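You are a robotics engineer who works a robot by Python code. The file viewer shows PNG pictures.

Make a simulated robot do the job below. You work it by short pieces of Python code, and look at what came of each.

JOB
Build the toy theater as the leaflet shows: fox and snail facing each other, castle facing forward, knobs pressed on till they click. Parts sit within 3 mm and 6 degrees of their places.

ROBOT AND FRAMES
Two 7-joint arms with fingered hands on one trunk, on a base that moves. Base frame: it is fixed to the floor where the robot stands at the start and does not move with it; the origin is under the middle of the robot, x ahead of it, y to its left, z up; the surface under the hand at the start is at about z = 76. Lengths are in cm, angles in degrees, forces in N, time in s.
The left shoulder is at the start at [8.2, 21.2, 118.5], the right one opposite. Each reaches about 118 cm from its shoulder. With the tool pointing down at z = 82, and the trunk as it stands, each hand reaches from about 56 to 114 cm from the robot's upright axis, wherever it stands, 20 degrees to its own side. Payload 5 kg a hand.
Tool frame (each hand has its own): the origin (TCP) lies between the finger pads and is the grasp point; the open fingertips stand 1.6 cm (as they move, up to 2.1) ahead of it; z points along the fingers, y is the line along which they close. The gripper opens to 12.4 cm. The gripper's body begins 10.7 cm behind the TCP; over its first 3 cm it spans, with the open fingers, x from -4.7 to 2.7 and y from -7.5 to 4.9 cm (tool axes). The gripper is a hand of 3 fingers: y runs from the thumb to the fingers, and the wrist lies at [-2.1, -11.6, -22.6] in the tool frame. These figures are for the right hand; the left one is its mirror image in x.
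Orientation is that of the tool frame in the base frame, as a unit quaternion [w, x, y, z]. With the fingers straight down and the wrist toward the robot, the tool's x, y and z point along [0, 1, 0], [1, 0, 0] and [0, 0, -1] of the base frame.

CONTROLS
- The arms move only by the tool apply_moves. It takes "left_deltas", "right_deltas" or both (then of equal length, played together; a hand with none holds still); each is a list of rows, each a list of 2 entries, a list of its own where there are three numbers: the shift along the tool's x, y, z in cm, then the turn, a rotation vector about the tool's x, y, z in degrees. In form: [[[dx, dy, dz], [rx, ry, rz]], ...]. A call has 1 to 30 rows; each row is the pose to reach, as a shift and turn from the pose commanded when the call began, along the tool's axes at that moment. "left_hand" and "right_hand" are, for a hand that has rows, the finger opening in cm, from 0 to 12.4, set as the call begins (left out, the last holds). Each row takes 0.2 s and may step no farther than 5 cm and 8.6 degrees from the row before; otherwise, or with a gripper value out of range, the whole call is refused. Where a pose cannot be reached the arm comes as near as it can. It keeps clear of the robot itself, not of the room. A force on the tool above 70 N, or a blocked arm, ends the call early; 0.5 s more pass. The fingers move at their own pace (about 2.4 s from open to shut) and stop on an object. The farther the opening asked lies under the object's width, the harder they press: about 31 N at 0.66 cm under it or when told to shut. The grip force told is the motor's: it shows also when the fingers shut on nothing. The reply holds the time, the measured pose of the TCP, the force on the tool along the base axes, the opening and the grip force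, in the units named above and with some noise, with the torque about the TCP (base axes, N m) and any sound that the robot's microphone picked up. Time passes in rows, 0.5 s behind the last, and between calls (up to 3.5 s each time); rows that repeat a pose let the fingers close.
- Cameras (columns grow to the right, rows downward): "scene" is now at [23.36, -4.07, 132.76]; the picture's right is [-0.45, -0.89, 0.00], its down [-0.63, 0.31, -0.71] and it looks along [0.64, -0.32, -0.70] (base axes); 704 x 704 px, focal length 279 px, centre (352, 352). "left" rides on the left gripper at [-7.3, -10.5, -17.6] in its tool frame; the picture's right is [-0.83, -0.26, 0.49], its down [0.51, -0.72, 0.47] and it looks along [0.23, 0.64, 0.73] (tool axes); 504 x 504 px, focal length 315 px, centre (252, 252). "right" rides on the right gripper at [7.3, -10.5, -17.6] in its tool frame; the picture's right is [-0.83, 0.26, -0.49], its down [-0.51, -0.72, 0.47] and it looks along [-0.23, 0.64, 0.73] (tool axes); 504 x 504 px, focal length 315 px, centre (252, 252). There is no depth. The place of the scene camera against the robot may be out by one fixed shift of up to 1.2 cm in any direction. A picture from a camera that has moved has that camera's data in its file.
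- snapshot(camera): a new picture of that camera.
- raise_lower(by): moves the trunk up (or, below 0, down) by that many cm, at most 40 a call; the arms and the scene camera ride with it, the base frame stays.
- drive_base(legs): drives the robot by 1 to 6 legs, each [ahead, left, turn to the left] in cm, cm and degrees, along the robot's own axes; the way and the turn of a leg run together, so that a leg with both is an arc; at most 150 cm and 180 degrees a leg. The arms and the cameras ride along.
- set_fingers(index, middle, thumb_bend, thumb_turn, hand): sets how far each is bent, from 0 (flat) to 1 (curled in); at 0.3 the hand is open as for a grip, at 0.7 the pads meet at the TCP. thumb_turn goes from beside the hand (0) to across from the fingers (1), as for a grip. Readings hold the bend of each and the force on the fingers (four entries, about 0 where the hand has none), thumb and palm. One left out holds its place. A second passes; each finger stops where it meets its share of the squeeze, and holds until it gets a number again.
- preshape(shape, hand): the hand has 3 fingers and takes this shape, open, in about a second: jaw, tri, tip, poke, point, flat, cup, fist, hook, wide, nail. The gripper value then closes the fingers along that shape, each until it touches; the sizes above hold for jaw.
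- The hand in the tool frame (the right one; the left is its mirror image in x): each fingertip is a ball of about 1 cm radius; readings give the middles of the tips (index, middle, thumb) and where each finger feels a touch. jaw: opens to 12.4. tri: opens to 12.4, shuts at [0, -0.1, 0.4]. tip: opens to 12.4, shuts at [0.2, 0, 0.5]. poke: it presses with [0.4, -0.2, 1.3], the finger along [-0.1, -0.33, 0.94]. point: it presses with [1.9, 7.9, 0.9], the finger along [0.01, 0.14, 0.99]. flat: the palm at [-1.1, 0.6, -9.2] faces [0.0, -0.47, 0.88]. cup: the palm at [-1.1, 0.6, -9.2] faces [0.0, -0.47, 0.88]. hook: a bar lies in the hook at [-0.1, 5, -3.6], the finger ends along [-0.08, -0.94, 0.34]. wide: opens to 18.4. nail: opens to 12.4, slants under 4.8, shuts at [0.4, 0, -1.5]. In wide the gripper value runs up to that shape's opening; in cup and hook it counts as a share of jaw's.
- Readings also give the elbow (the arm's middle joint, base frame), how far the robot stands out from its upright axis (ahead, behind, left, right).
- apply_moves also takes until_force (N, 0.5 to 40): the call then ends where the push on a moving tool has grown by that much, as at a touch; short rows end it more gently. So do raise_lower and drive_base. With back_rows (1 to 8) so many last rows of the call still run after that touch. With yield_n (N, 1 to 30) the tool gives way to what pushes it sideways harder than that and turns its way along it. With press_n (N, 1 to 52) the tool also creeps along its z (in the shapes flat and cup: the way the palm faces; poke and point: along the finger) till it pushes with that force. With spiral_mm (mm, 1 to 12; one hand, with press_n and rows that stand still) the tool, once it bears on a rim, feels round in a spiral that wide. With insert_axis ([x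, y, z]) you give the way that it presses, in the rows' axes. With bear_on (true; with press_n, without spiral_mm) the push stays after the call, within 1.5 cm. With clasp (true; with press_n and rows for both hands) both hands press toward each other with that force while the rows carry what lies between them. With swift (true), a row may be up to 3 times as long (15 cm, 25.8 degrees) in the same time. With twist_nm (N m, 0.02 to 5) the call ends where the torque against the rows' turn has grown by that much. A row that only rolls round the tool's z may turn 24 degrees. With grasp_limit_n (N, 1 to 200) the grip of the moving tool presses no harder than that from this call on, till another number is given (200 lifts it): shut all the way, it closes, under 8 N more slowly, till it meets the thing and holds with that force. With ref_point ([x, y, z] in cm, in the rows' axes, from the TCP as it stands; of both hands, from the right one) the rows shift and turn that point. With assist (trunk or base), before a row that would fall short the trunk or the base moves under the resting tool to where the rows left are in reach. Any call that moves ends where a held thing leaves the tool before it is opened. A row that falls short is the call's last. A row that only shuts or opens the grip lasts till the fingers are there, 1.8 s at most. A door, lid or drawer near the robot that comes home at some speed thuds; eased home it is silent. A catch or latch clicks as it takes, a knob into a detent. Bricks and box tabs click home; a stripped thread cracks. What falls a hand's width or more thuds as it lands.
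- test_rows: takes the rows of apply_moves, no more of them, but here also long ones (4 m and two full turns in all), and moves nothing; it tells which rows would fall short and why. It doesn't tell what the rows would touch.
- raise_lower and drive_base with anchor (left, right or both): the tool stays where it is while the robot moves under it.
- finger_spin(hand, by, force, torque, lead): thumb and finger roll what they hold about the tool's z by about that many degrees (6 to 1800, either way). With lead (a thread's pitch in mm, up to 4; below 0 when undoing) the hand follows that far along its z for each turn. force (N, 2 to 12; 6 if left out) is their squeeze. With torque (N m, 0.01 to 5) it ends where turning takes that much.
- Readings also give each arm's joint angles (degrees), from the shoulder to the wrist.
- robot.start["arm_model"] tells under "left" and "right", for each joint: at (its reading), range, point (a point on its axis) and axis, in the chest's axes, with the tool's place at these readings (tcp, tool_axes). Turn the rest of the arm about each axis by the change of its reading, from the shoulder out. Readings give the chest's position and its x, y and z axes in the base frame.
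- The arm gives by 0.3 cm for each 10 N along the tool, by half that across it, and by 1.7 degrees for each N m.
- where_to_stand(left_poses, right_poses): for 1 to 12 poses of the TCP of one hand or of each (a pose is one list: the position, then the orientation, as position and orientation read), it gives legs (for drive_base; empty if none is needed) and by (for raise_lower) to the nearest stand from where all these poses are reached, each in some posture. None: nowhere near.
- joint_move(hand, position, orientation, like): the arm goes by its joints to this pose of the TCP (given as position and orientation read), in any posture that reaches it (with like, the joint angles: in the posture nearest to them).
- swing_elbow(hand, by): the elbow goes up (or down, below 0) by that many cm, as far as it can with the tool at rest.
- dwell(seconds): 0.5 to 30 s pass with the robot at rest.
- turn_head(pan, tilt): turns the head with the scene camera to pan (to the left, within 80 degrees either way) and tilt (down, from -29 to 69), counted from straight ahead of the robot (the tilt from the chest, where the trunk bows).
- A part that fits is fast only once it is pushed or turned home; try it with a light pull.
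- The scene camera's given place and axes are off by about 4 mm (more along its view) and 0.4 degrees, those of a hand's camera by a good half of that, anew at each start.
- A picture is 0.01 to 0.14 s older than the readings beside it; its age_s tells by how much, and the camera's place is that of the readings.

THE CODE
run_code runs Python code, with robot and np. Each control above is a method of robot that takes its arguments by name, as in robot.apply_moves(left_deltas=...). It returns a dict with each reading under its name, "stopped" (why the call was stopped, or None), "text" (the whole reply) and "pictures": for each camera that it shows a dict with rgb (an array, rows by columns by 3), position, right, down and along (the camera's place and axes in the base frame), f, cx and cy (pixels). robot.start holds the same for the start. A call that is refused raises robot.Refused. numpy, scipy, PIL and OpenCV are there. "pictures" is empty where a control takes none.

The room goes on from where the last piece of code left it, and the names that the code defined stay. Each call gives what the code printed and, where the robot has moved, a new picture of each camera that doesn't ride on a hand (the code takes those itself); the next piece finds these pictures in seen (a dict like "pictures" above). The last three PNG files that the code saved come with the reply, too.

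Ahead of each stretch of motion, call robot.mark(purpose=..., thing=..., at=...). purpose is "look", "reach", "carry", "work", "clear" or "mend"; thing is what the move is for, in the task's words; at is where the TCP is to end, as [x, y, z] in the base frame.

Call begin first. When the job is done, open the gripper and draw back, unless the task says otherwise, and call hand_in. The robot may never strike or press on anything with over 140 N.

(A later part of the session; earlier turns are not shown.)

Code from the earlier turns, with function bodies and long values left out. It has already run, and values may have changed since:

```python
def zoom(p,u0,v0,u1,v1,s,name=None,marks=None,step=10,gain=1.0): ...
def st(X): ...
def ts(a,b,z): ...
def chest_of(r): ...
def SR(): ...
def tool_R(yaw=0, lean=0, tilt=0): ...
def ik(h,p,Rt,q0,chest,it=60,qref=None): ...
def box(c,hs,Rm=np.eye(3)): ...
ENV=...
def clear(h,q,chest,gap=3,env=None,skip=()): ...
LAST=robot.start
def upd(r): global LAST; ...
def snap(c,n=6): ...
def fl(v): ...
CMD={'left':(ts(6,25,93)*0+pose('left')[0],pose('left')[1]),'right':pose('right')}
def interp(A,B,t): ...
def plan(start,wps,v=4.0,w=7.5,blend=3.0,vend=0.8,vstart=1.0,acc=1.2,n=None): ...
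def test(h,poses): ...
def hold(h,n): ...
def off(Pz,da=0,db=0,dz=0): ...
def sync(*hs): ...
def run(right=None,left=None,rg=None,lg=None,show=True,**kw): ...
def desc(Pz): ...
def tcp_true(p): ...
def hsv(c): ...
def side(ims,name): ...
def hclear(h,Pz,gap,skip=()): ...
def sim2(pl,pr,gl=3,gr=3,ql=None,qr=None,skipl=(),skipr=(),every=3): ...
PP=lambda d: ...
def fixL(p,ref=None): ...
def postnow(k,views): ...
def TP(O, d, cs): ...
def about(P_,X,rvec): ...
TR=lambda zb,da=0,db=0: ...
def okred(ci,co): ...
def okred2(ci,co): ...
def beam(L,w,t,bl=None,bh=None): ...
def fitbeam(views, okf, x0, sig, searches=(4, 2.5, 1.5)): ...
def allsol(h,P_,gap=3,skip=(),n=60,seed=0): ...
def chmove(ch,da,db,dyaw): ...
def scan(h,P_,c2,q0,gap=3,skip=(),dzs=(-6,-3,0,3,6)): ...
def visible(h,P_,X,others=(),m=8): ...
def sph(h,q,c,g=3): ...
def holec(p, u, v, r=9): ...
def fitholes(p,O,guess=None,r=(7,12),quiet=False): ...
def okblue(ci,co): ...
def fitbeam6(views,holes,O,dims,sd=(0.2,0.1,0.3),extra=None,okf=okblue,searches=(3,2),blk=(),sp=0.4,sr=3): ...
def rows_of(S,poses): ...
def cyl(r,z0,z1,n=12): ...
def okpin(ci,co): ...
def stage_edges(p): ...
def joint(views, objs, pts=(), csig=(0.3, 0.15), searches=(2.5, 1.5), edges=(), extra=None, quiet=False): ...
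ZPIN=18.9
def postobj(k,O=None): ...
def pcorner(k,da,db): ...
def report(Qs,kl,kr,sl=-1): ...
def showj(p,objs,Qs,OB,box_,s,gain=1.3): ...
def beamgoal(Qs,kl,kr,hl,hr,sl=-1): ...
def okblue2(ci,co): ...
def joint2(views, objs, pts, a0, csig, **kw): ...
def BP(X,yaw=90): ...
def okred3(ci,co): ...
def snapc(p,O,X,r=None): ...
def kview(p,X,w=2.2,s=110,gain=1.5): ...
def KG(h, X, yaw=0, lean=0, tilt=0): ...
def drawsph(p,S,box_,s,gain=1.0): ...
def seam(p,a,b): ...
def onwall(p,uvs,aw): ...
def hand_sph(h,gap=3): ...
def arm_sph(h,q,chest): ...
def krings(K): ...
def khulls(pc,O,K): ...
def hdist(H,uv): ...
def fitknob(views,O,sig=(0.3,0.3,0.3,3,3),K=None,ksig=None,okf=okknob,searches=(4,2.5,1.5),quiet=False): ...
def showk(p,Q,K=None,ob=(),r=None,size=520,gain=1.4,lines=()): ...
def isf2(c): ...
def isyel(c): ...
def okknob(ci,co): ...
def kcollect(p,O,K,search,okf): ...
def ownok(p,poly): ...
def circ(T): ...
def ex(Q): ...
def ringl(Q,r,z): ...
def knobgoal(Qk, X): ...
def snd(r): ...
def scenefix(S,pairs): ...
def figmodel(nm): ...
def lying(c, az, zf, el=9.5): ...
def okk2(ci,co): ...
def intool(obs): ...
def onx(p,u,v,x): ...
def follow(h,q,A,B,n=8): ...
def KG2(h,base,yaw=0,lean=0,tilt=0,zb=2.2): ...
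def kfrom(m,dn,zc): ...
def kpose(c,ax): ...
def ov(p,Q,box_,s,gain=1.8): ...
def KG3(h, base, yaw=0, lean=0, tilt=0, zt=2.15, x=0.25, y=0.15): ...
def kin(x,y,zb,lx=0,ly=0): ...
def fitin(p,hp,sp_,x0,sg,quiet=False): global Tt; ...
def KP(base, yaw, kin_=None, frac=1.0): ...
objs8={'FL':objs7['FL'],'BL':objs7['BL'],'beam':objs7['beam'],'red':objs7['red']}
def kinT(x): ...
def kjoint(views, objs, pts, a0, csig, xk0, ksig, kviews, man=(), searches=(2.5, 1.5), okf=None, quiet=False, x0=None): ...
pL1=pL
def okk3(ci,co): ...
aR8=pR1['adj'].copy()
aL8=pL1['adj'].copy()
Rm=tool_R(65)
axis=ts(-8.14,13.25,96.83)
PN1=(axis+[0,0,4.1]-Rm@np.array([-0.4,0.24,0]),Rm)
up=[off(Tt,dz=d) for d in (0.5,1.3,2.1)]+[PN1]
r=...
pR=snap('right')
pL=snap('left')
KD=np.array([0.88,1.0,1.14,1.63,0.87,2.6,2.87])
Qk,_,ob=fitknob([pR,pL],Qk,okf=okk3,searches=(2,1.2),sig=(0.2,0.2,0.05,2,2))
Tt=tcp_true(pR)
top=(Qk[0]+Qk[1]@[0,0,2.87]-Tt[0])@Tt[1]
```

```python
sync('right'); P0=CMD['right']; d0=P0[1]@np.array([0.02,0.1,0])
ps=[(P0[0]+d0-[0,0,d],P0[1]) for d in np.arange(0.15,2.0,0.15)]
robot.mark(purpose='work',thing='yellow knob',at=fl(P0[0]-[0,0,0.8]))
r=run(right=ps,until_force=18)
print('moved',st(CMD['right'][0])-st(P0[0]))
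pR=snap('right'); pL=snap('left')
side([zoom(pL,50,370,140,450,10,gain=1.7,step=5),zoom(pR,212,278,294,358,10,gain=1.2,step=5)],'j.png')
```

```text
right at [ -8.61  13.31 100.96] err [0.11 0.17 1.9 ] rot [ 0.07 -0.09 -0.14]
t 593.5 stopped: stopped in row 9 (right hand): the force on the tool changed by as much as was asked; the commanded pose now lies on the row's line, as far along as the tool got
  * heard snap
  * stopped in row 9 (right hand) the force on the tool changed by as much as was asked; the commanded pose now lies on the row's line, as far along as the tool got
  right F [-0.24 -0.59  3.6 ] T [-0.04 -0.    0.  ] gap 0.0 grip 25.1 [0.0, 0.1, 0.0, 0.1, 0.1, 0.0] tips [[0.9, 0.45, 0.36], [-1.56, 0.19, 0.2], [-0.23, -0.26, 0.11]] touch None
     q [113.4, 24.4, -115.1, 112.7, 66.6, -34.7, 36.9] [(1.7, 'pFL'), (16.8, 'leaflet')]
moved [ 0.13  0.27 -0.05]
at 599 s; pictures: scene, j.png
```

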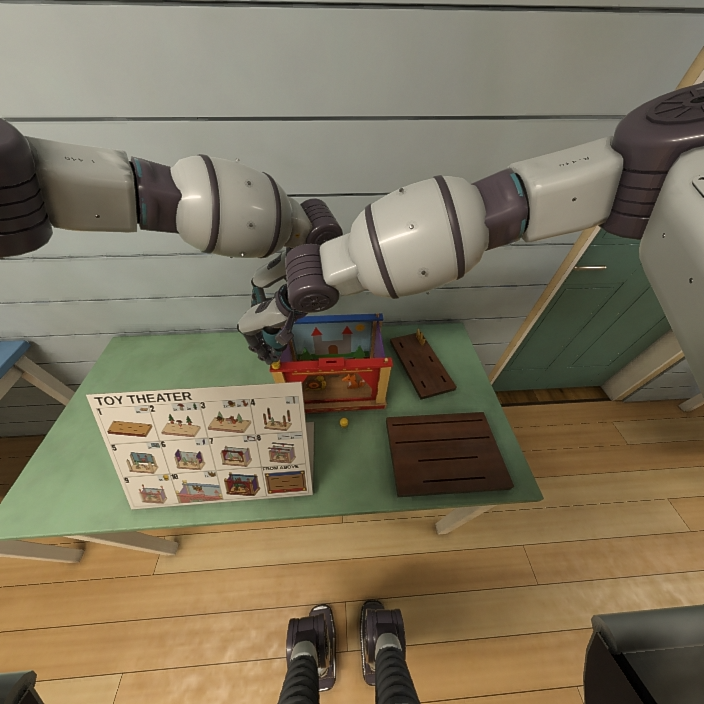

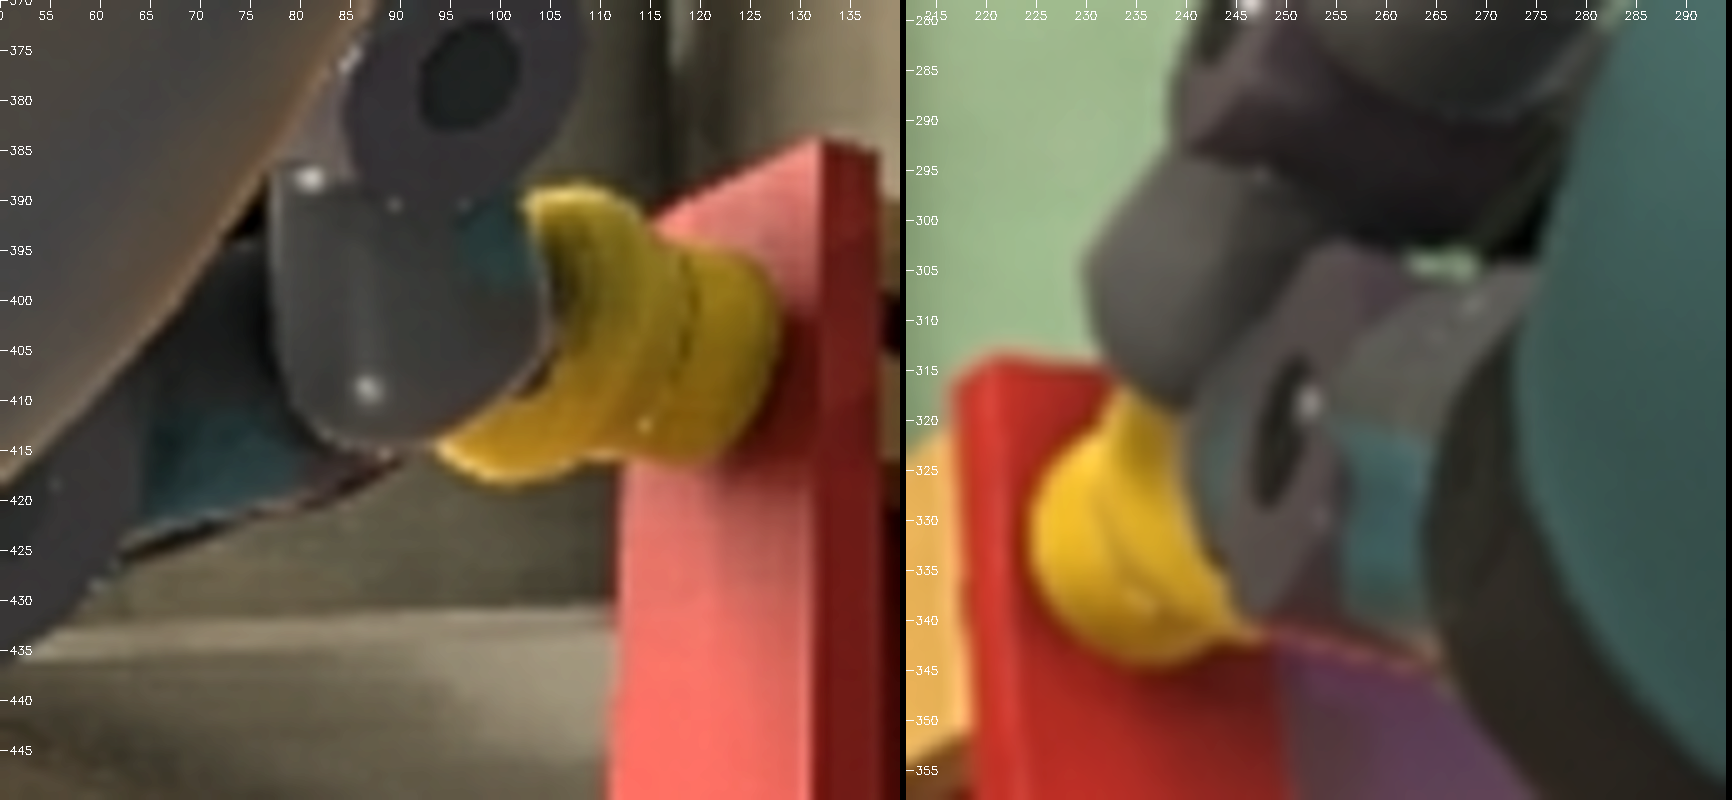

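```python
sync('right'); P0=CMD['right']
P1=off(P0,-0.08,-0.1,0.35)
robot.mark(purpose='work',thing='yellow knob',at=fl(P1[0]))
r=run(right=[interp(P0,P1,t) for t in (0.7,1,1)],rg=3.2)
pR=snap('right'); pL=snap('left')
Q9,OB=joint2([pR,pL],objs8,[],[aR8,aL8],csig=(0.08,0.06),quiet=True); print('pin',st(Q9['FL'][0]+Q9['FL'][1]@[0,0,ZPIN]),'beam',desc(Q9['red']))
Qk,_,ob=fitknob([pR,pL],Qk,okf=okk3,searches=(3,2,1.2),sig=(0.2,0.2,0.2,2,2))
Tt=tcp_true(pR); print('TCP',st(Tt[0]),'base in tool',(Qk[0]-Tt[0])@Tt[1])
side([showk(pL,Qk,ob=ob,size=700),showk(pR,Qk,ob=ob,size=700)],'z.png')
```

```text
right at [ -8.7   13.15 101.07] err [-0.04  0.14 -0.01] rot [ 0.    0.07 -0.05]
t 602.0 stopped: None
  right F [-0.4  0.3 -0.4] T [-0.03  0.02  0.01] gap 3.1 grip 0.0 [0.0, 0.1, 0.0, 0.1, 0.0, 0.1] tips [[0.89, 2.5, 0.51], [-1.49, 2.54, 0.44], [-0.05, -2.64, 0.4]] touch None
     q [113.6, 24.7, -115.1, 112.9, 67.1, -34.7, 36.6] [(2.1, 'pFL'), (17.1, 'leaflet')]
pin [-8.22 13.22 97.58] beam (array([-8.12, -0.  , 95.68]), array([ 0.02,  0.02, 89.96]))
knob n [[14, 29], [21, 25]] rms 0.43 base [-8.22 13.36 96.58] ridge [-8.22 13.28 98.28] lean(a,b) [-0.1 -2.8] sd [0.01 0.01 0.01 0.59 0.65] 
TCP [ -8.68  13.13 100.91] base in tool [-0.31  0.41  4.33]
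at 607 s; pictures: scene, z.png
```

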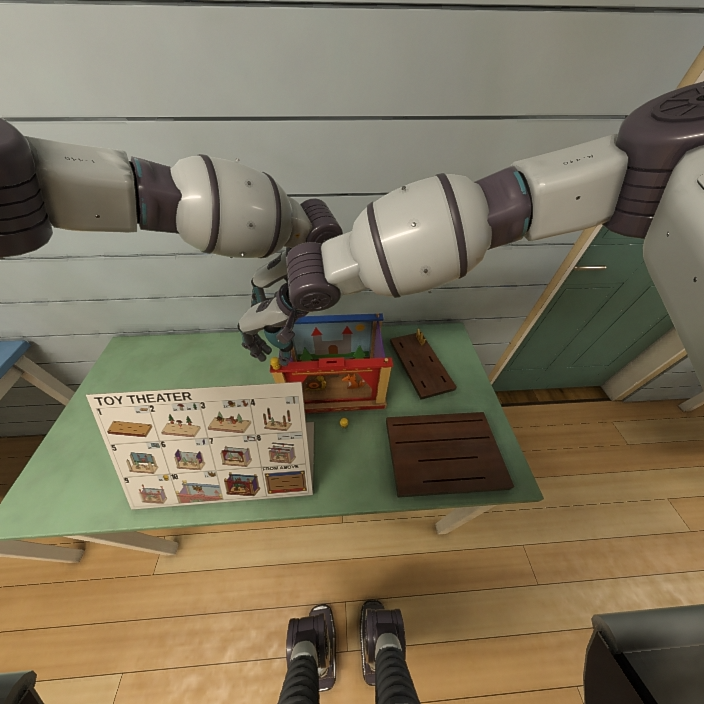

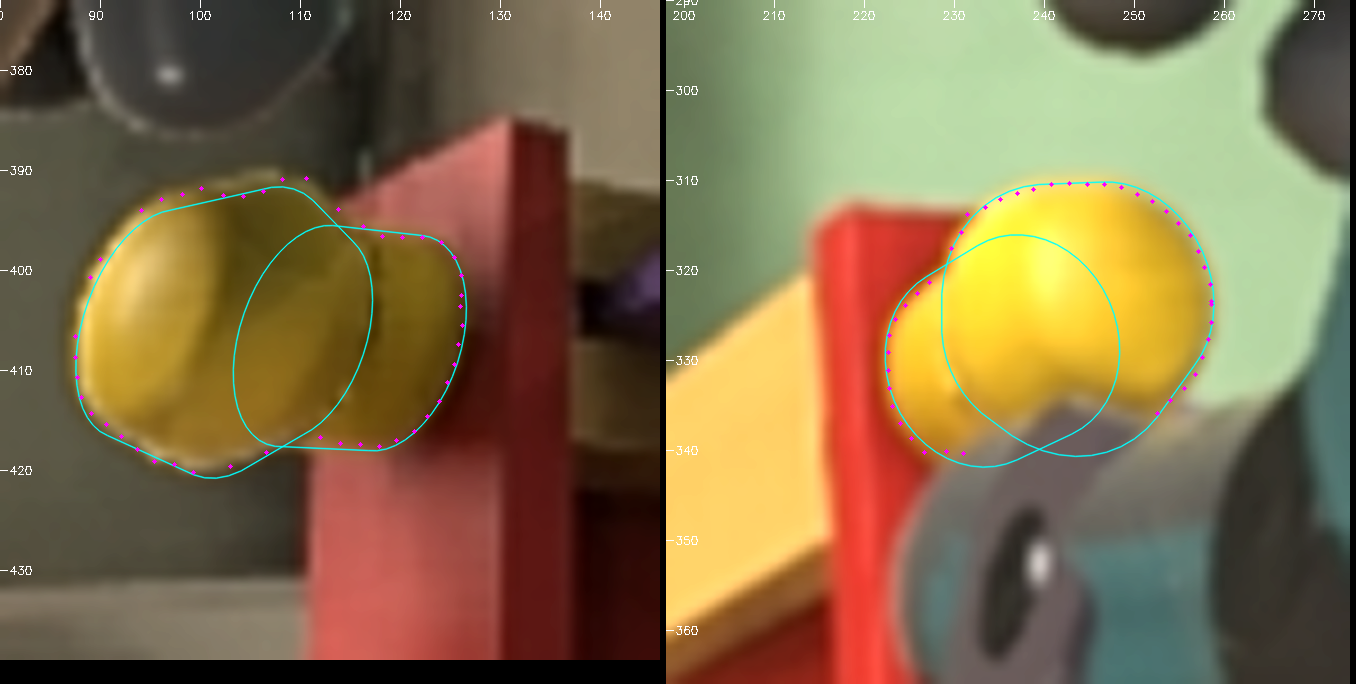

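```python
CMD['right']=Tt; Rm=tool_R(65)
PG_=(Qk[0]*[1,1,0]+[0,0,98.25]-Rm@np.array([-0.45,0.0,0]),Rm)
ps=[(PG_[0]+[0,0,d],Rm) for d in (2.0,1.2,0.6,0.2,0,0)]
robot.mark(purpose='work',thing='yellow knob',at=fl(PG_[0]))
r=run(right=ps,until_force=2.0,show=False); print(r['stopped'],st(CMD['right'][0]))
pL0=snap('left',n=3)
r=run(right=hold('right',4),rg=0,grasp_limit_n=5)
P0=CMD['right']
r=run(right=[off(P0,dz=d) for d in (0.12,0.24,0.36,0.36,0.36)],until_force=3)
print('moved',st(CMD['right'][0])-st(P0[0]))
pL=snap('left',n=4); pR=snap('right',n=3)
side([zoom(pL0,80,375,170,445,9,gain=1.7,step=5),zoom(pL,80,375,170,445,9,gain=1.7,step=5)],'j.png')
```

```text
None [-8.62 13.47 98.49]
right at [-8.61 13.47 98.47] err [ 0.01 -0.   -0.02] rot [ 0.01 -0.02  0.02]
t 612.3 stopped: None
  right F [ 0.07 -0.09 -0.06] T [ 0.05 -0.01  0.02] gap 0.73 grip 3.6 [0.9, 2.8, 0.0, 0.0, 3.2, 0.1] tips [[0.98, 0.89, 0.5], [-1.6, 1.43, 0.62], [0.07, -1.72, 0.38]] touch [[0.09, 0.63, 0.33], [-1.26, 0.85, 0.29], [-0.31, -0.97, 0.01]]
     q [110.7, 24.1, -115.2, 111.7, 63.6, -34.5, 37.7] [(-0.7, 'pFL'), (14.4, 'leaflet')]
right at [-8.79 13.43 98.71] err [-0.18 -0.04 -0.12] rot [-0.04 -0.01  0.03]
t 614.1 stopped: None
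  right F [-0.06  0.67 -0.78] T [ 0.02 -0.01  0.03] gap 0.74 grip 4.3 [1.1, 5.1, 0.0, 0.0, 4.4, 0.1] tips [[0.98, 0.89, 0.5], [-1.58, 1.43, 0.45], [0.07, -1.72, 0.38]] touch [[0.21, 0.62, 0.24], [-1.12, 0.95, 0.49], [-0.25, -1.02, -0.09]]
     q [110.9, 24.3, -115.1, 112.0, 63.9, -34.6, 37.6] [(-0.4, 'pFL'), (14.7, 'leaflet')]
moved [-0.18 -0.04  0.24]
at 617 s; pictures: scene, j.png
```

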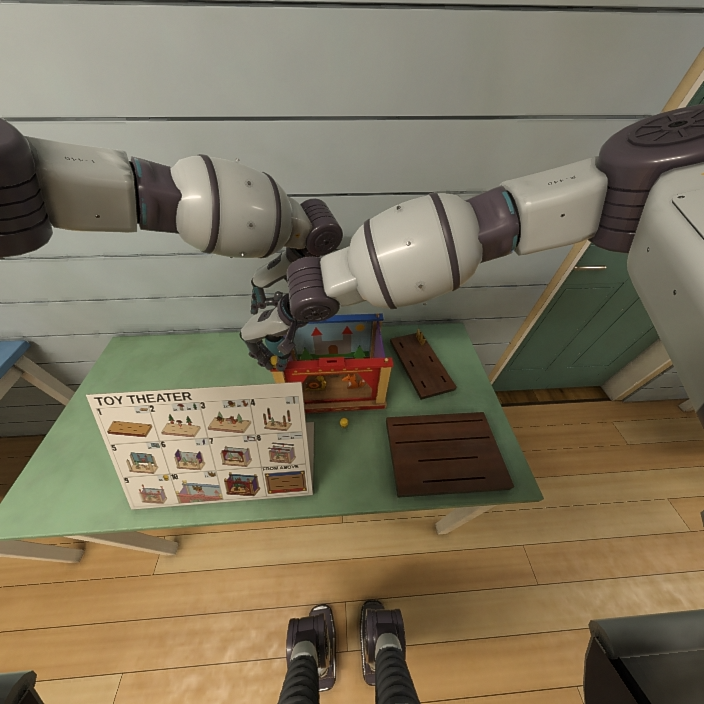

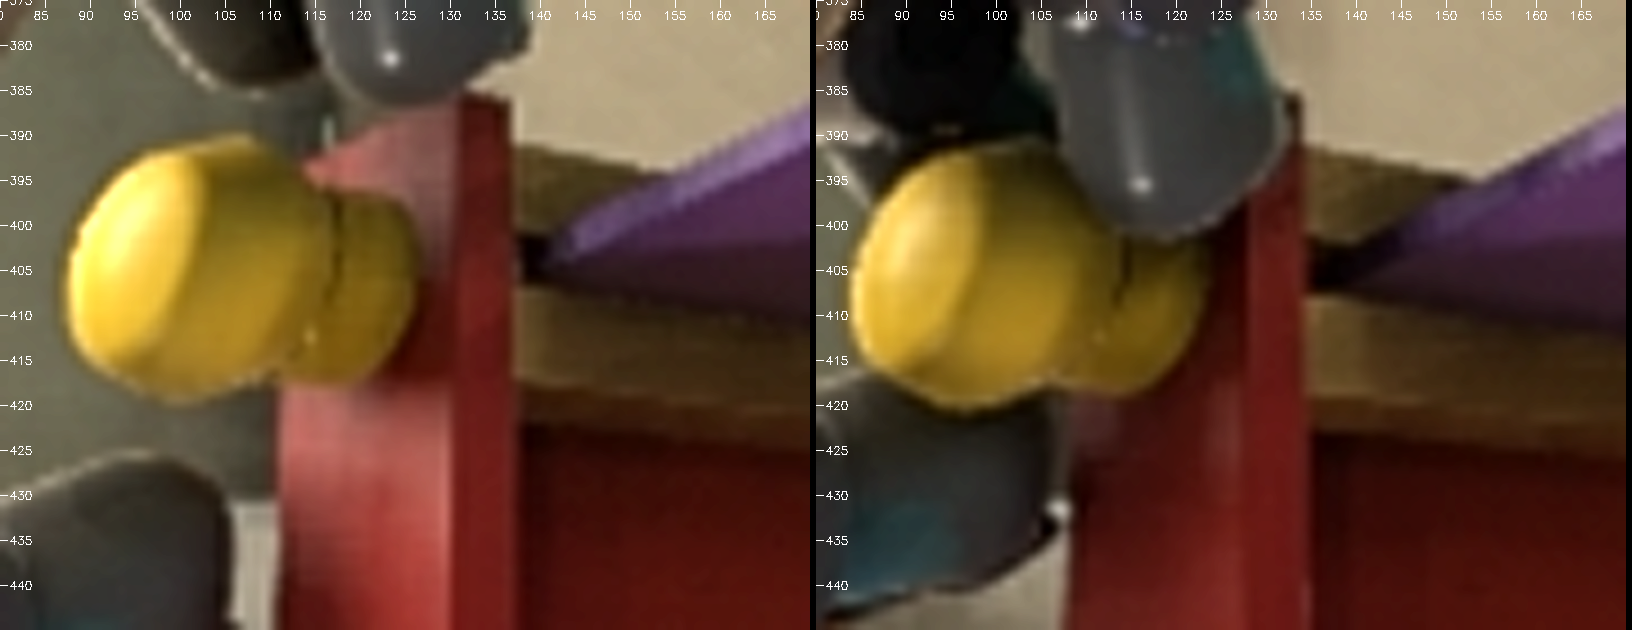

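```python
sync('right'); P0=CMD['right']
robot.mark(purpose='clear',thing='yellow knob',at=fl(P0[0]+[0,0,4]))
r=run(right=[off(P0,0.05,0,-0.15),off(P0,0.05,0,-0.3)],show=False)
r=run(right=hold('right',4),rg=3.6)
pL=snap('left',n=4); side([zoom(pL0,80,375,170,445,9,gain=1.7,step=5),zoom(pL,80,375,170,445,9,gain=1.7,step=5)],'j.png')
print({k:ENV[k] for k in ('kB','kC','wall','stage','pFL','blue','pros','sky')})
ENV['kFL']=box((-9.3,12.1,96.4),(-7.1,14.3,99.45)) if False else None
del ENV['kFL']
```

```text
right at [-8.81 13.63 98.58] err [0.01 0.01 0.02] rot [-0.02  0.01 -0.  ]
t 623.0 stopped: None
  right F [-0.21 -0.02 -0.3 ] T [ 0.03 -0.   -0.02] gap 3.67 grip 0.0 [0.0, 0.0, 0.0, 0.0, 0.0, 0.1] tips [[0.9, 2.73, 0.51], [-1.62, 2.84, 0.53], [-0.01, -2.87, 0.28]] touch None
     q [110.8, 24.1, -115.1, 111.7, 63.9, -34.6, 37.5] [(0.2, 'pFL'), (14.6, 'leaflet')]
{'kB': (array([20.  ,  1.25, 77.32]), array([0.95, 0.95, 1.5 ]), array([[1., 0., 0.],
       [0., 1., 0.],
       [0., 0., 1.]])), 'kC': (array([-14.35,  -2.4 ,  77.32]), array([0.95, 0.95, 1.5 ]), array([[1., 0., 0.],
       [0., 1., 0.],
       [0., 0., 1.]])), 'wall': (array([ 36.5,   0. , 100. ]), array([ 10., 200., 100.]), array([[1., 0., 0.],
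       [0., 1., 0.],
       [0., 0., 1.]])), 'stage': (array([ 0.  ,  0.  , 77.28]), array([10. , 15. ,  1.4]), array([[1., 0., 0.],
       [0., 1., 0.],
       [0., 0., 1.]])), 'pFL': (array([-8.2 , 13.2 , 87.18]), array([ 1.2,  1.2, 10.3]), array([[1., 0., 0.],
       [0., 1., 0.],
       [0., 0., 1.]])), 'blue': (array([ 8.2 ,  0.  , 96.08]), array([ 1.2, 14.8,  0.4]), array([[1., 0., 0.],
       [0., 1., 0.],
       [0., 0., 1.]])), 'pros': (array([-8.2 ,  0.  , 87.06]), array([ 0.25, 12.5 ,  8.4 ]), array([[1., 0., 0.],
       [0., 1., 0.],
       [0., 0., 1.]])), 'sky': (array([ 8.2 ,  0.  , 87.08]), array([ 0.25, 12.5 ,  8.4 ]), array([[1., 0., 0.],
       [0., 1., 0.],
       [0., 0., 1.]]))}
at 625 s; pictures: scene, j.png
```

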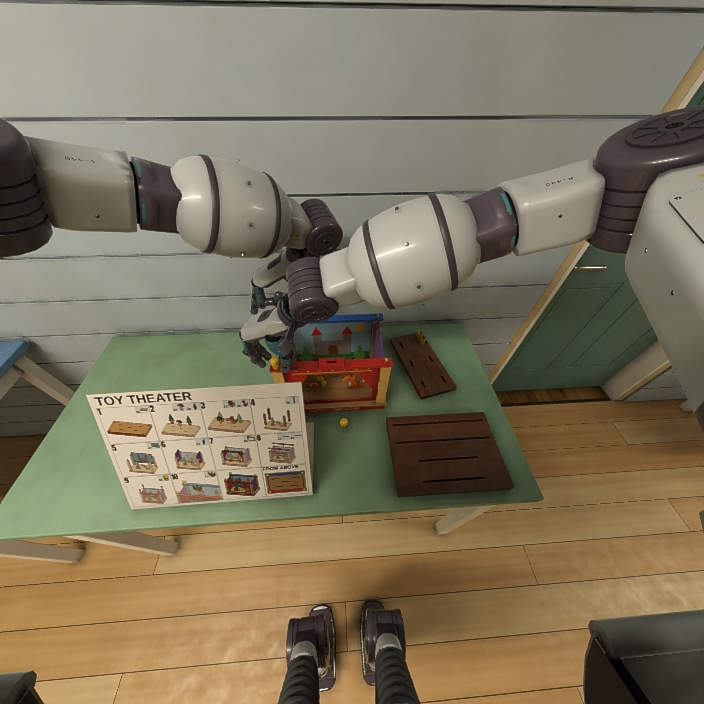

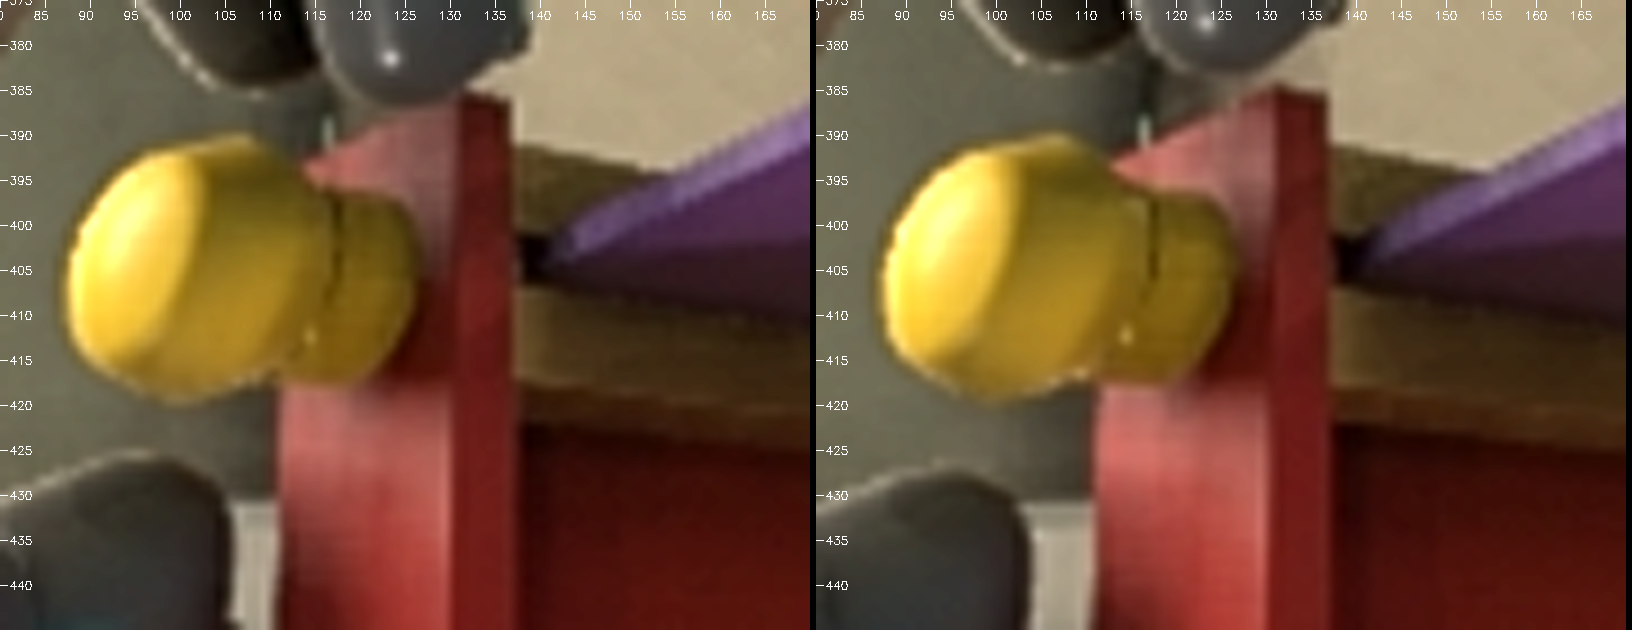

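```python
ENV['kFL']=box((-8.2,13.25,98.0),(1.1,1.1,1.45))
ch=chest_of(LAST); ZTr=75.82
qR=np.array(LAST['right_joint angles']); qL=np.array(LAST['left_joint angles'])
print('C right')
res=[]
for yaw in range(50,105,10):
    for lean in (0,-4,-8,-12):
        for tilt in (0,-4,-8):
            Pz=KG3('right',ts(-14.35,-2.4,ZTr),yaw,lean,tilt,zt=2.2); q,e=ik('right',*Pz,np.array([85,35,-120,120,40,-30,40.]),ch); c=clear('right',q,ch,3.6,skip=('kC','table'))
            res.append((min(c[0][0],c[1][0]),yaw,lean,tilt,c,np.round(q).tolist(),round(e,2)))
for x in res:
    if x[0]>=1.4 and abs(x[2])+abs(x[3])<=12: print(x)
print('B left')
res=[]
for yaw in range(40,95,10):
    for lean in (-8,-4,0,4,8):
        for tilt in (0,4,8):
            Pz=KG3('left',ts(20,1.25,ZTr),yaw,lean,tilt,zt=2.2); q,e=ik('left',*Pz,qL,ch); c=clear('left',q,ch,3.6,skip=('kB','table'))
            res.append((min(c[0][0],c[1][0]),yaw,lean,tilt,c,np.round(q).tolist(),round(e,2)))
for x in sorted(res,key=lambda x:-x[0])[:16]: print(x)
```

```text
C right
(1.4, 80, -4, 0, [(1.4, 'stage'), (2.3, 'pFR')], [99.0, 36.0, -130.0, 111.0, 45.0, -17.0, 22.0], np.float64(0.0))
(1.4, 80, -4, -4, [(1.4, 'stage'), (2.1, 'pFR')], [97.0, 38.0, -129.0, 111.0, 42.0, -13.0, 22.0], np.float64(0.0))
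(1.5, 80, -4, -8, [(1.5, 'stage'), (2.4, 'pFR')], [95.0, 40.0, -128.0, 110.0, 39.0, -9.0, 23.0], np.float64(0.0))
(1.5, 80, -8, 0, [(1.5, 'stage'), (3.7, 'pFR')], [95.0, 38.0, -126.0, 113.0, 37.0, -21.0, 25.0], np.float64(0.0))
(1.5, 80, -8, -4, [(1.5, 'stage'), (3.6, 'pFR')], [93.0, 41.0, -125.0, 113.0, 34.0, -17.0, 25.0], np.float64(0.0))
(1.6, 80, -12, 0, [(1.6, 'stage'), (5.2, 'pFR')], [92.0, 40.0, -123.0, 115.0, 29.0, -26.0, 27.0], np.float64(0.0))
(1.9, 90, -8, 0, [(2.0, 'stage'), (1.9, 'pFR')], [103.0, 33.0, -136.0, 111.0, 46.0, -11.0, 14.0], np.float64(0.01))
(1.5, 90, -8, -4, [(2.0, 'stage'), (1.5, 'pFR')], [102.0, 35.0, -136.0, 110.0, 44.0, -6.0, 15.0], np.float64(0.01))
(2.0, 90, -12, 0, [(2.0, 'stage'), (3.3, 'pFR')], [99.0, 36.0, -131.0, 112.0, 37.0, -16.0, 17.0], np.float64(0.0))
(1.5, 100, -12, 0, [(2.5, 'lstand'), (1.5, 'pFR')], [106.0, 30.0, -141.0, 110.0, 46.0, -5.0, 7.0], np.float64(0.0))
B left
(1.7, 60, 0, 8, [(1.7, 'wall'), (1.9, 'blue')], [92.0, 2.0, -119.0, 47.0, -108.0, 71.0, -63.0], np.float64(0.0))
(1.5, 60, 4, 4, [(1.5, 'wall'), (1.8, 'blue')], [91.0, -2.0, -121.0, 41.0, -107.0, 75.0, -66.0], np.float64(0.0))
(1.5, 70, -4, 8, [(1.7, 'wall'), (1.5, 'blue')], [92.0, 2.0, -119.0, 47.0, -108.0, 73.0, -52.0], np.float64(0.0))
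(1.3, 60, 8, 0, [(1.3, 'wall'), (1.4, 'pBR')], [89.0, -7.0, -123.0, 33.0, -107.0, 78.0, -71.0], np.float64(0.0))
(1.0, 50, 0, 8, [(1.0, 'wall'), (1.3, 'blue')], [93.0, 4.0, -120.0, 51.0, -111.0, 66.0, -69.0], np.float64(0.0))
(1.0, 60, 4, 8, [(1.0, 'wall'), (3.0, 'blue')], [91.0, -1.0, -119.0, 40.0, -105.0, 74.0, -69.0], np.float64(0.0))
(1.0, 80, -8, 8, [(1.4, 'wall'), (1.0, 'blue')], [92.0, 2.0, -119.0, 48.0, -108.0, 74.0, -41.0], np.float64(0.0))
(0.9, 50, 4, 4, [(1.0, 'wall'), (0.9, 'blue')], [93.0, 1.0, -122.0, 47.0, -111.0, 70.0, -70.0], np.float64(0.0))
(0.9, 60, -4, 8, [(1.9, 'blue'), (0.9, 'blue')], [93.0, 5.0, -120.0, 52.0, -111.0, 68.0, -57.0], np.float64(0.0))
(0.8, 60, 0, 4, [(1.9, 'wall'), (0.8, 'blue')], [92.0, 1.0, -121.0, 47.0, -110.0, 72.0, -60.0], np.float64(0.0))
(0.8, 70, 0, 4, [(0.8, 'wall'), (1.8, 'blue')], [91.0, -2.0, -120.0, 40.0, -107.0, 77.0, -56.0], np.float64(0.0))
(0.7, 50, 4, 8, [(0.7, 'wall'), (2.1, 'blue')], [92.0, 2.0, -120.0, 46.0, -108.0, 69.0, -74.0], np.float64(0.0))
(0.7, 70, 0, 0, [(1.3, 'wall'), (0.7, 'pBR')], [90.0, -4.0, -122.0, 39.0, -108.0, 78.0, -55.0], np.float64(0.0))
(0.7, 90, 8, 0, [(0.7, 'blue'), (5.1, 'pBR')], [95.0, 3.0, -117.0, 52.0, -98.0, 93.0, -40.0], np.float64(7.0))
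(0.6, 50, -4, 8, [(1.4, 'blue'), (0.6, 'blue')], [94.0, 7.0, -120.0, 56.0, -113.0, 64.0, -64.0], np.float64(0.0))
(0.6, 50, 8, 4, [(0.6, 'wall'), (1.6, 'blue')], [91.0, -2.0, -122.0, 41.0, -108.0, 73.0, -76.0], np.float64(0.0))
at 625 s; pictures: none, as the robot has not moved
```

```python
sync()
GC=KG3('right',ts(-14.35,-2.4,ZTr),76,-6,0,zt=2.2); GB=KG3('left',ts(20,1.25,ZTr),60,1,7,zt=2.2)
HC=off(GC,dz=2.0); HB=off(GB,dz=2.0)
P0=CMD['right']
pr=plan(P0,[off(P0,dz=4.5),(ts(-12.5,0,104),tool_R(68,-3)),(ts(-16.3,-2.8,99),tool_R(72,-6)),(ts(-15.8,-2.6,88),tool_R(76,-6)),off(HC,dz=2.5),HC],v=3.4,vstart=0.7,acc=0.9,vend=0.5,blend=[2,3,3,3,1.5])
P0=CMD['left']
pl=plan(P0,[(ts(11,13,103),tool_R(88)),(ts(18,6,103),tool_R(66,0,5)),(ts(19.5,1.6,95),tool_R(60,1,7)),off(HB,dz=3),HB],v=3.0,vstart=0.7,acc=0.9,vend=0.5)
sim2(pl,pr,gl=3.6,gr=3.6,skipl=('kB','table'),skipr=('kC','table','kFL','pFL','redb'),every=2)
print([hclear('right',p,3.6,skip=('kC','table')) for p in pr[:8]])
test('right',pr); test('left',pl)
```

```text
0 L [  9.  13. 101.] [ 113.   21. -118.   84.  -96.  100.  -28.] (2.5, 'pBL') R [ -9.  14. 100.] [ 112.   24. -115.  112.   66.  -35.   37.] (2.9, 'pros') hh 5.3
2 L [ 13.  11. 103.] [ 114.   19. -117.   80.  -98.   97.  -38.] (4.2, 'pBL') R [ -9.  12. 103.] [ 115.   27. -115.  115.   70.  -35.   34.] (5.0, 'leaflet') hh 6.4
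4 L [ 17.   7. 103.] [ 113.   16. -116.   75. -101.   90.  -51.] (4.3, 'wall') R [-11.   6. 104.] [ 118.   34. -117.  121.   69.  -34.   31.] (4.2, 'leaflet') hh 11.5
6 L [19.  4. 99.] [ 109.   12. -116.   69. -103.   85.  -58.] (3.3, 'wall') R [-13.  -0. 103.] [ 119.   42. -120.  127.   67.  -33.   26.] (3.6, 'leaflet') hh 14.2
8 L [20.  2. 94.] [ 105.    9. -116.   63. -104.   81.  -61.] (2.3, 'wall') R [-16.  -3.  98.] [ 114.   45. -122.  130.   56.  -33.   27.] (2.5, 'leaflet') hh 17.5
10 L [20.  1. 88.] [ 101.    6. -118.   58. -106.   78.  -61.] (1.9, 'wall') R [-16.  -3.  91.] [ 107.   44. -124.  126.   49.  -30.   26.] (3.0, 'leaflet') hh 18.2
12 L [20.  1. 84.] [  97.    4. -119.   53. -107.   75.  -62.] (1.7, 'wall') R [-15.  -3.  86.] [ 101.   42. -124.  120.   45.  -27.   25.] (3.2, 'pros') hh 17.6
14 L [20.  1. 81.] [  94.    3. -119.   49. -107.   74.  -63.] (1.6, 'wall') R [-15.  -2.  82.] [  97.   41. -124.  117.   42.  -25.   25.] (2.6, 'pros') hh 17.0
16 L [20.  1. 80.] [  94.    2. -119.   48. -107.   73.  -63.] (1.6, 'wall') R [-15.  -2.  80.] [  95.   40. -123.  115.   40.  -24.   25.] (1.6, 'stage') hh 17.2
rows 17 min hh 5.2 L (1.6, 'wall') R (1.6, 'stage') err 0.01
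[(0.2, 'kFL'), (0.9, 'kFL'), (2.2, 'kFL'), (2.4, 'kFL'), (4.2, 'kFL'), (4.1, 'leaflet'), (3.6, 'leaflet'), (2.5, 'leaflet')]
test: every row is in reach
test: every row is in reach
at 629 s; pictures: scene
```

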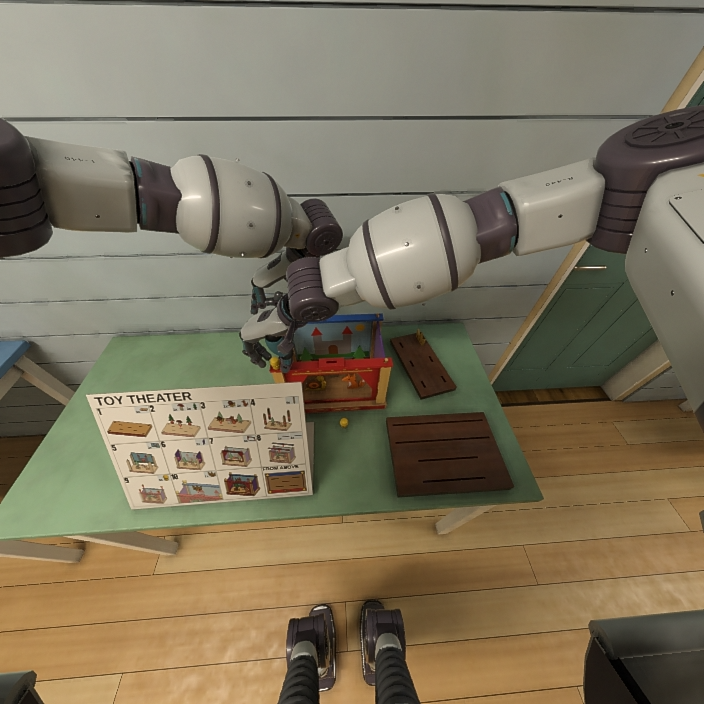

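```python
robot.mark(purpose='reach',thing='yellow knobs',at=fl(GC[0]))
r=upd(robot.preshape(shape='jaw',hand='left'))
r=run(right=pr,left=pl,lg=3.6)
pR=snap('right'); pL=snap('left')
side([zoom(pL,190,250,330,390,6,gain=1.5,step=10),zoom(pR,174,250,314,390,6,gain=1.3,step=10)],'j.png')
side([pL['rgb'],pR['rgb']],'z.png')
```

```text
right at [-14.41  -2.52  79.59] err [ 0.28 -0.05 -0.4 ] rot [-0.   -0.22 -0.28]
left at [20.32  1.16 80.1 ] err [0.13 0.1  0.07] rot [ 0.15 -0.03 -0.14]
t 633.7 stopped: None
  right F [ 0.34 -0.11 -0.4 ] T [ 0.04 -0.04 -0.02] gap 3.69 grip 0.1 [0.0, 0.1, 0.0, 0.0, 0.0, 0.0] tips [[0.9, 2.73, 0.51], [-1.62, 2.84, 0.53], [-0.01, -2.87, 0.28]] touch None
     q [94.8, 40.2, -123.4, 114.6, 38.9, -24.3, 26.2] [(0.7, 'kC'), (4.7, 'pFR')]
  left F [ 1.25 -0.36 -0.2 ] T [-0.02 -0.01 -0.02] gap 3.53 grip 0.1 [0.0, 0.0, 0.0, 0.1, 0.0, 0.0] tips [[-0.86, 2.68, 0.42], [1.58, 2.81, 0.57], [-0.03, -2.9, 0.41]] touch None
     q [93.5, 2.3, -118.6, 47.9, -108.1, 73.6, -63.4] [(0.6, 'kB'), (3.6, 'blue')]
at 634 s; pictures: scene, j.png, z.png
```

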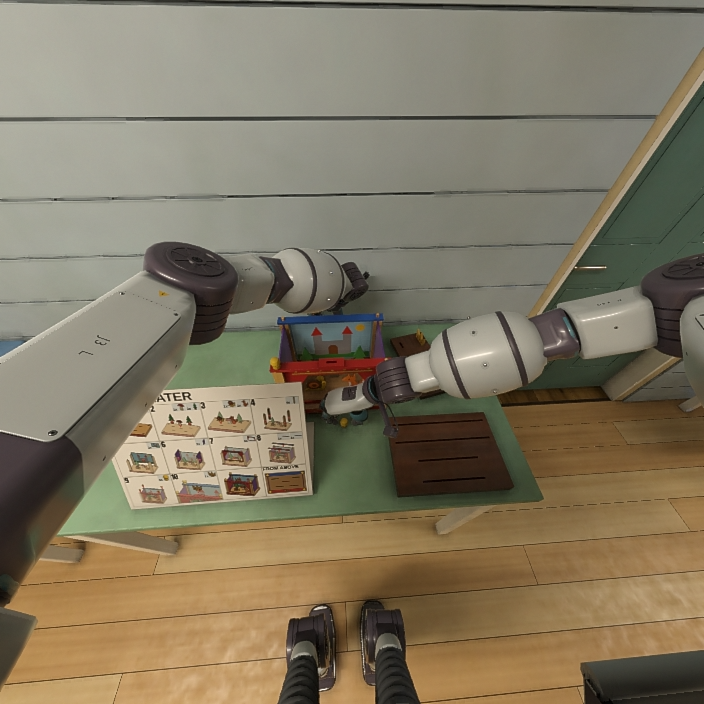

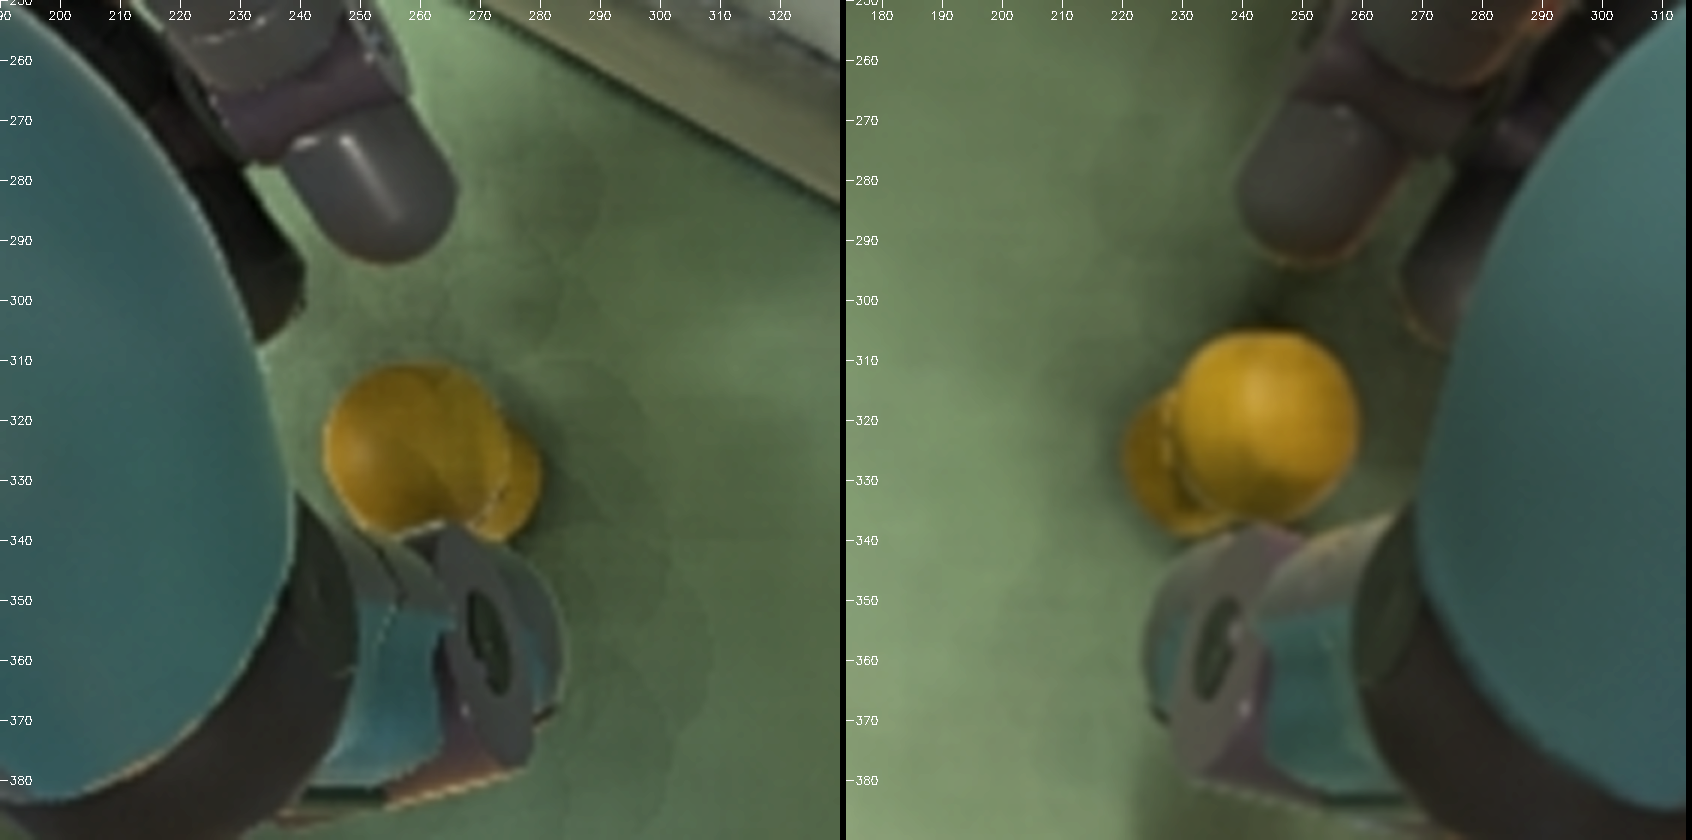

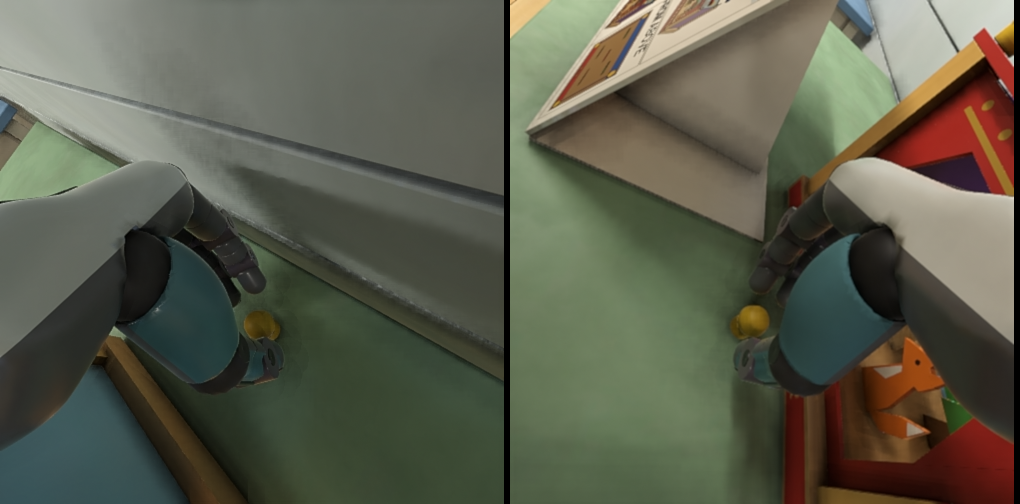

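```python
sync()
def okk4(ci,co):
    h,s,v=hsv(ci); ho,so_,vo=hsv(co); return 30<h<62 and s>0.55 and v>0.1 and 70<ho<160 and so_>0.15 and vo>0.1
Qc,_,obc=fitknob([pR],(ts(-14.35,-2.4,76.0),SR()),sig=(0.4,0.4,0.01,0.2,0.2),okf=okk4,searches=(6,4,2,1.2))
Qb_,_,obb=fitknob([pL],(ts(20,1.25,76.0),SR()),sig=(0.4,0.4,0.01,0.2,0.2),okf=okk4,searches=(6,4,2,1.2))
side([showk(pL,Qb_,ob=obb,size=600),showk(pR,Qc,ob=obc,size=600)],'z.png')
def KG4(h,base,Rm,x=0.15,y=0.05,zr=0.3): return (base+[0,0,1.7]-Rm@np.array([x if h=='left' else -x,y,zr]),Rm)
GC=KG4('right',Qc[0],GC[1]); GB=KG4('left',Qb_[0],GB[1])
print(st(GC[0]),st(CMD['right'][0]),st(GB[0]),st(CMD['left'][0]))
for h,G in (('right',GC),('left',GB)): print(h,[round(st(G[0]+G[1]@np.array(t))[2]-76.0,2) for t in LAST[h+'_fingertips']],[round(st(G[0]+G[1]@np.array(t))[2]-76.0,2) for t in [((0.9 if h=='right' else -0.9),1.8,0.45),((-1.6 if h=='right' else 1.6),1.5,0.45),(0,-2.1,0.35)]])
```

```text
knob n [[16, 20]] rms 0.25 base [-14.19  -2.36  76.  ] ridge [-14.19  -2.36  77.7 ] lean(a,b) [-0.1  0. ] sd [0.01 0.01 0.01 0.19 0.19] 
knob n [[13, 26]] rms 0.22 base [19.84  1.41 76.  ] ridge [19.84  1.41 77.7 ] lean(a,b) [ 0. -0.] sd [0.01 0.01 0.01 0.19 0.19] 
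[-14.38  -2.36  77.98] [-14.41  -2.52  79.59] [19.97  1.32 78.  ] [20.32  1.16 80.1 ]
right [np.float64(1.38), np.float64(1.62), np.float64(1.7)] [np.float64(1.44), np.float64(1.7), np.float64(1.63)]
left [np.float64(1.24), np.float64(1.12), np.float64(1.95)] [np.float64(1.32), np.float64(1.4), np.float64(1.91)]
at 634 s; pictures: z.png
```

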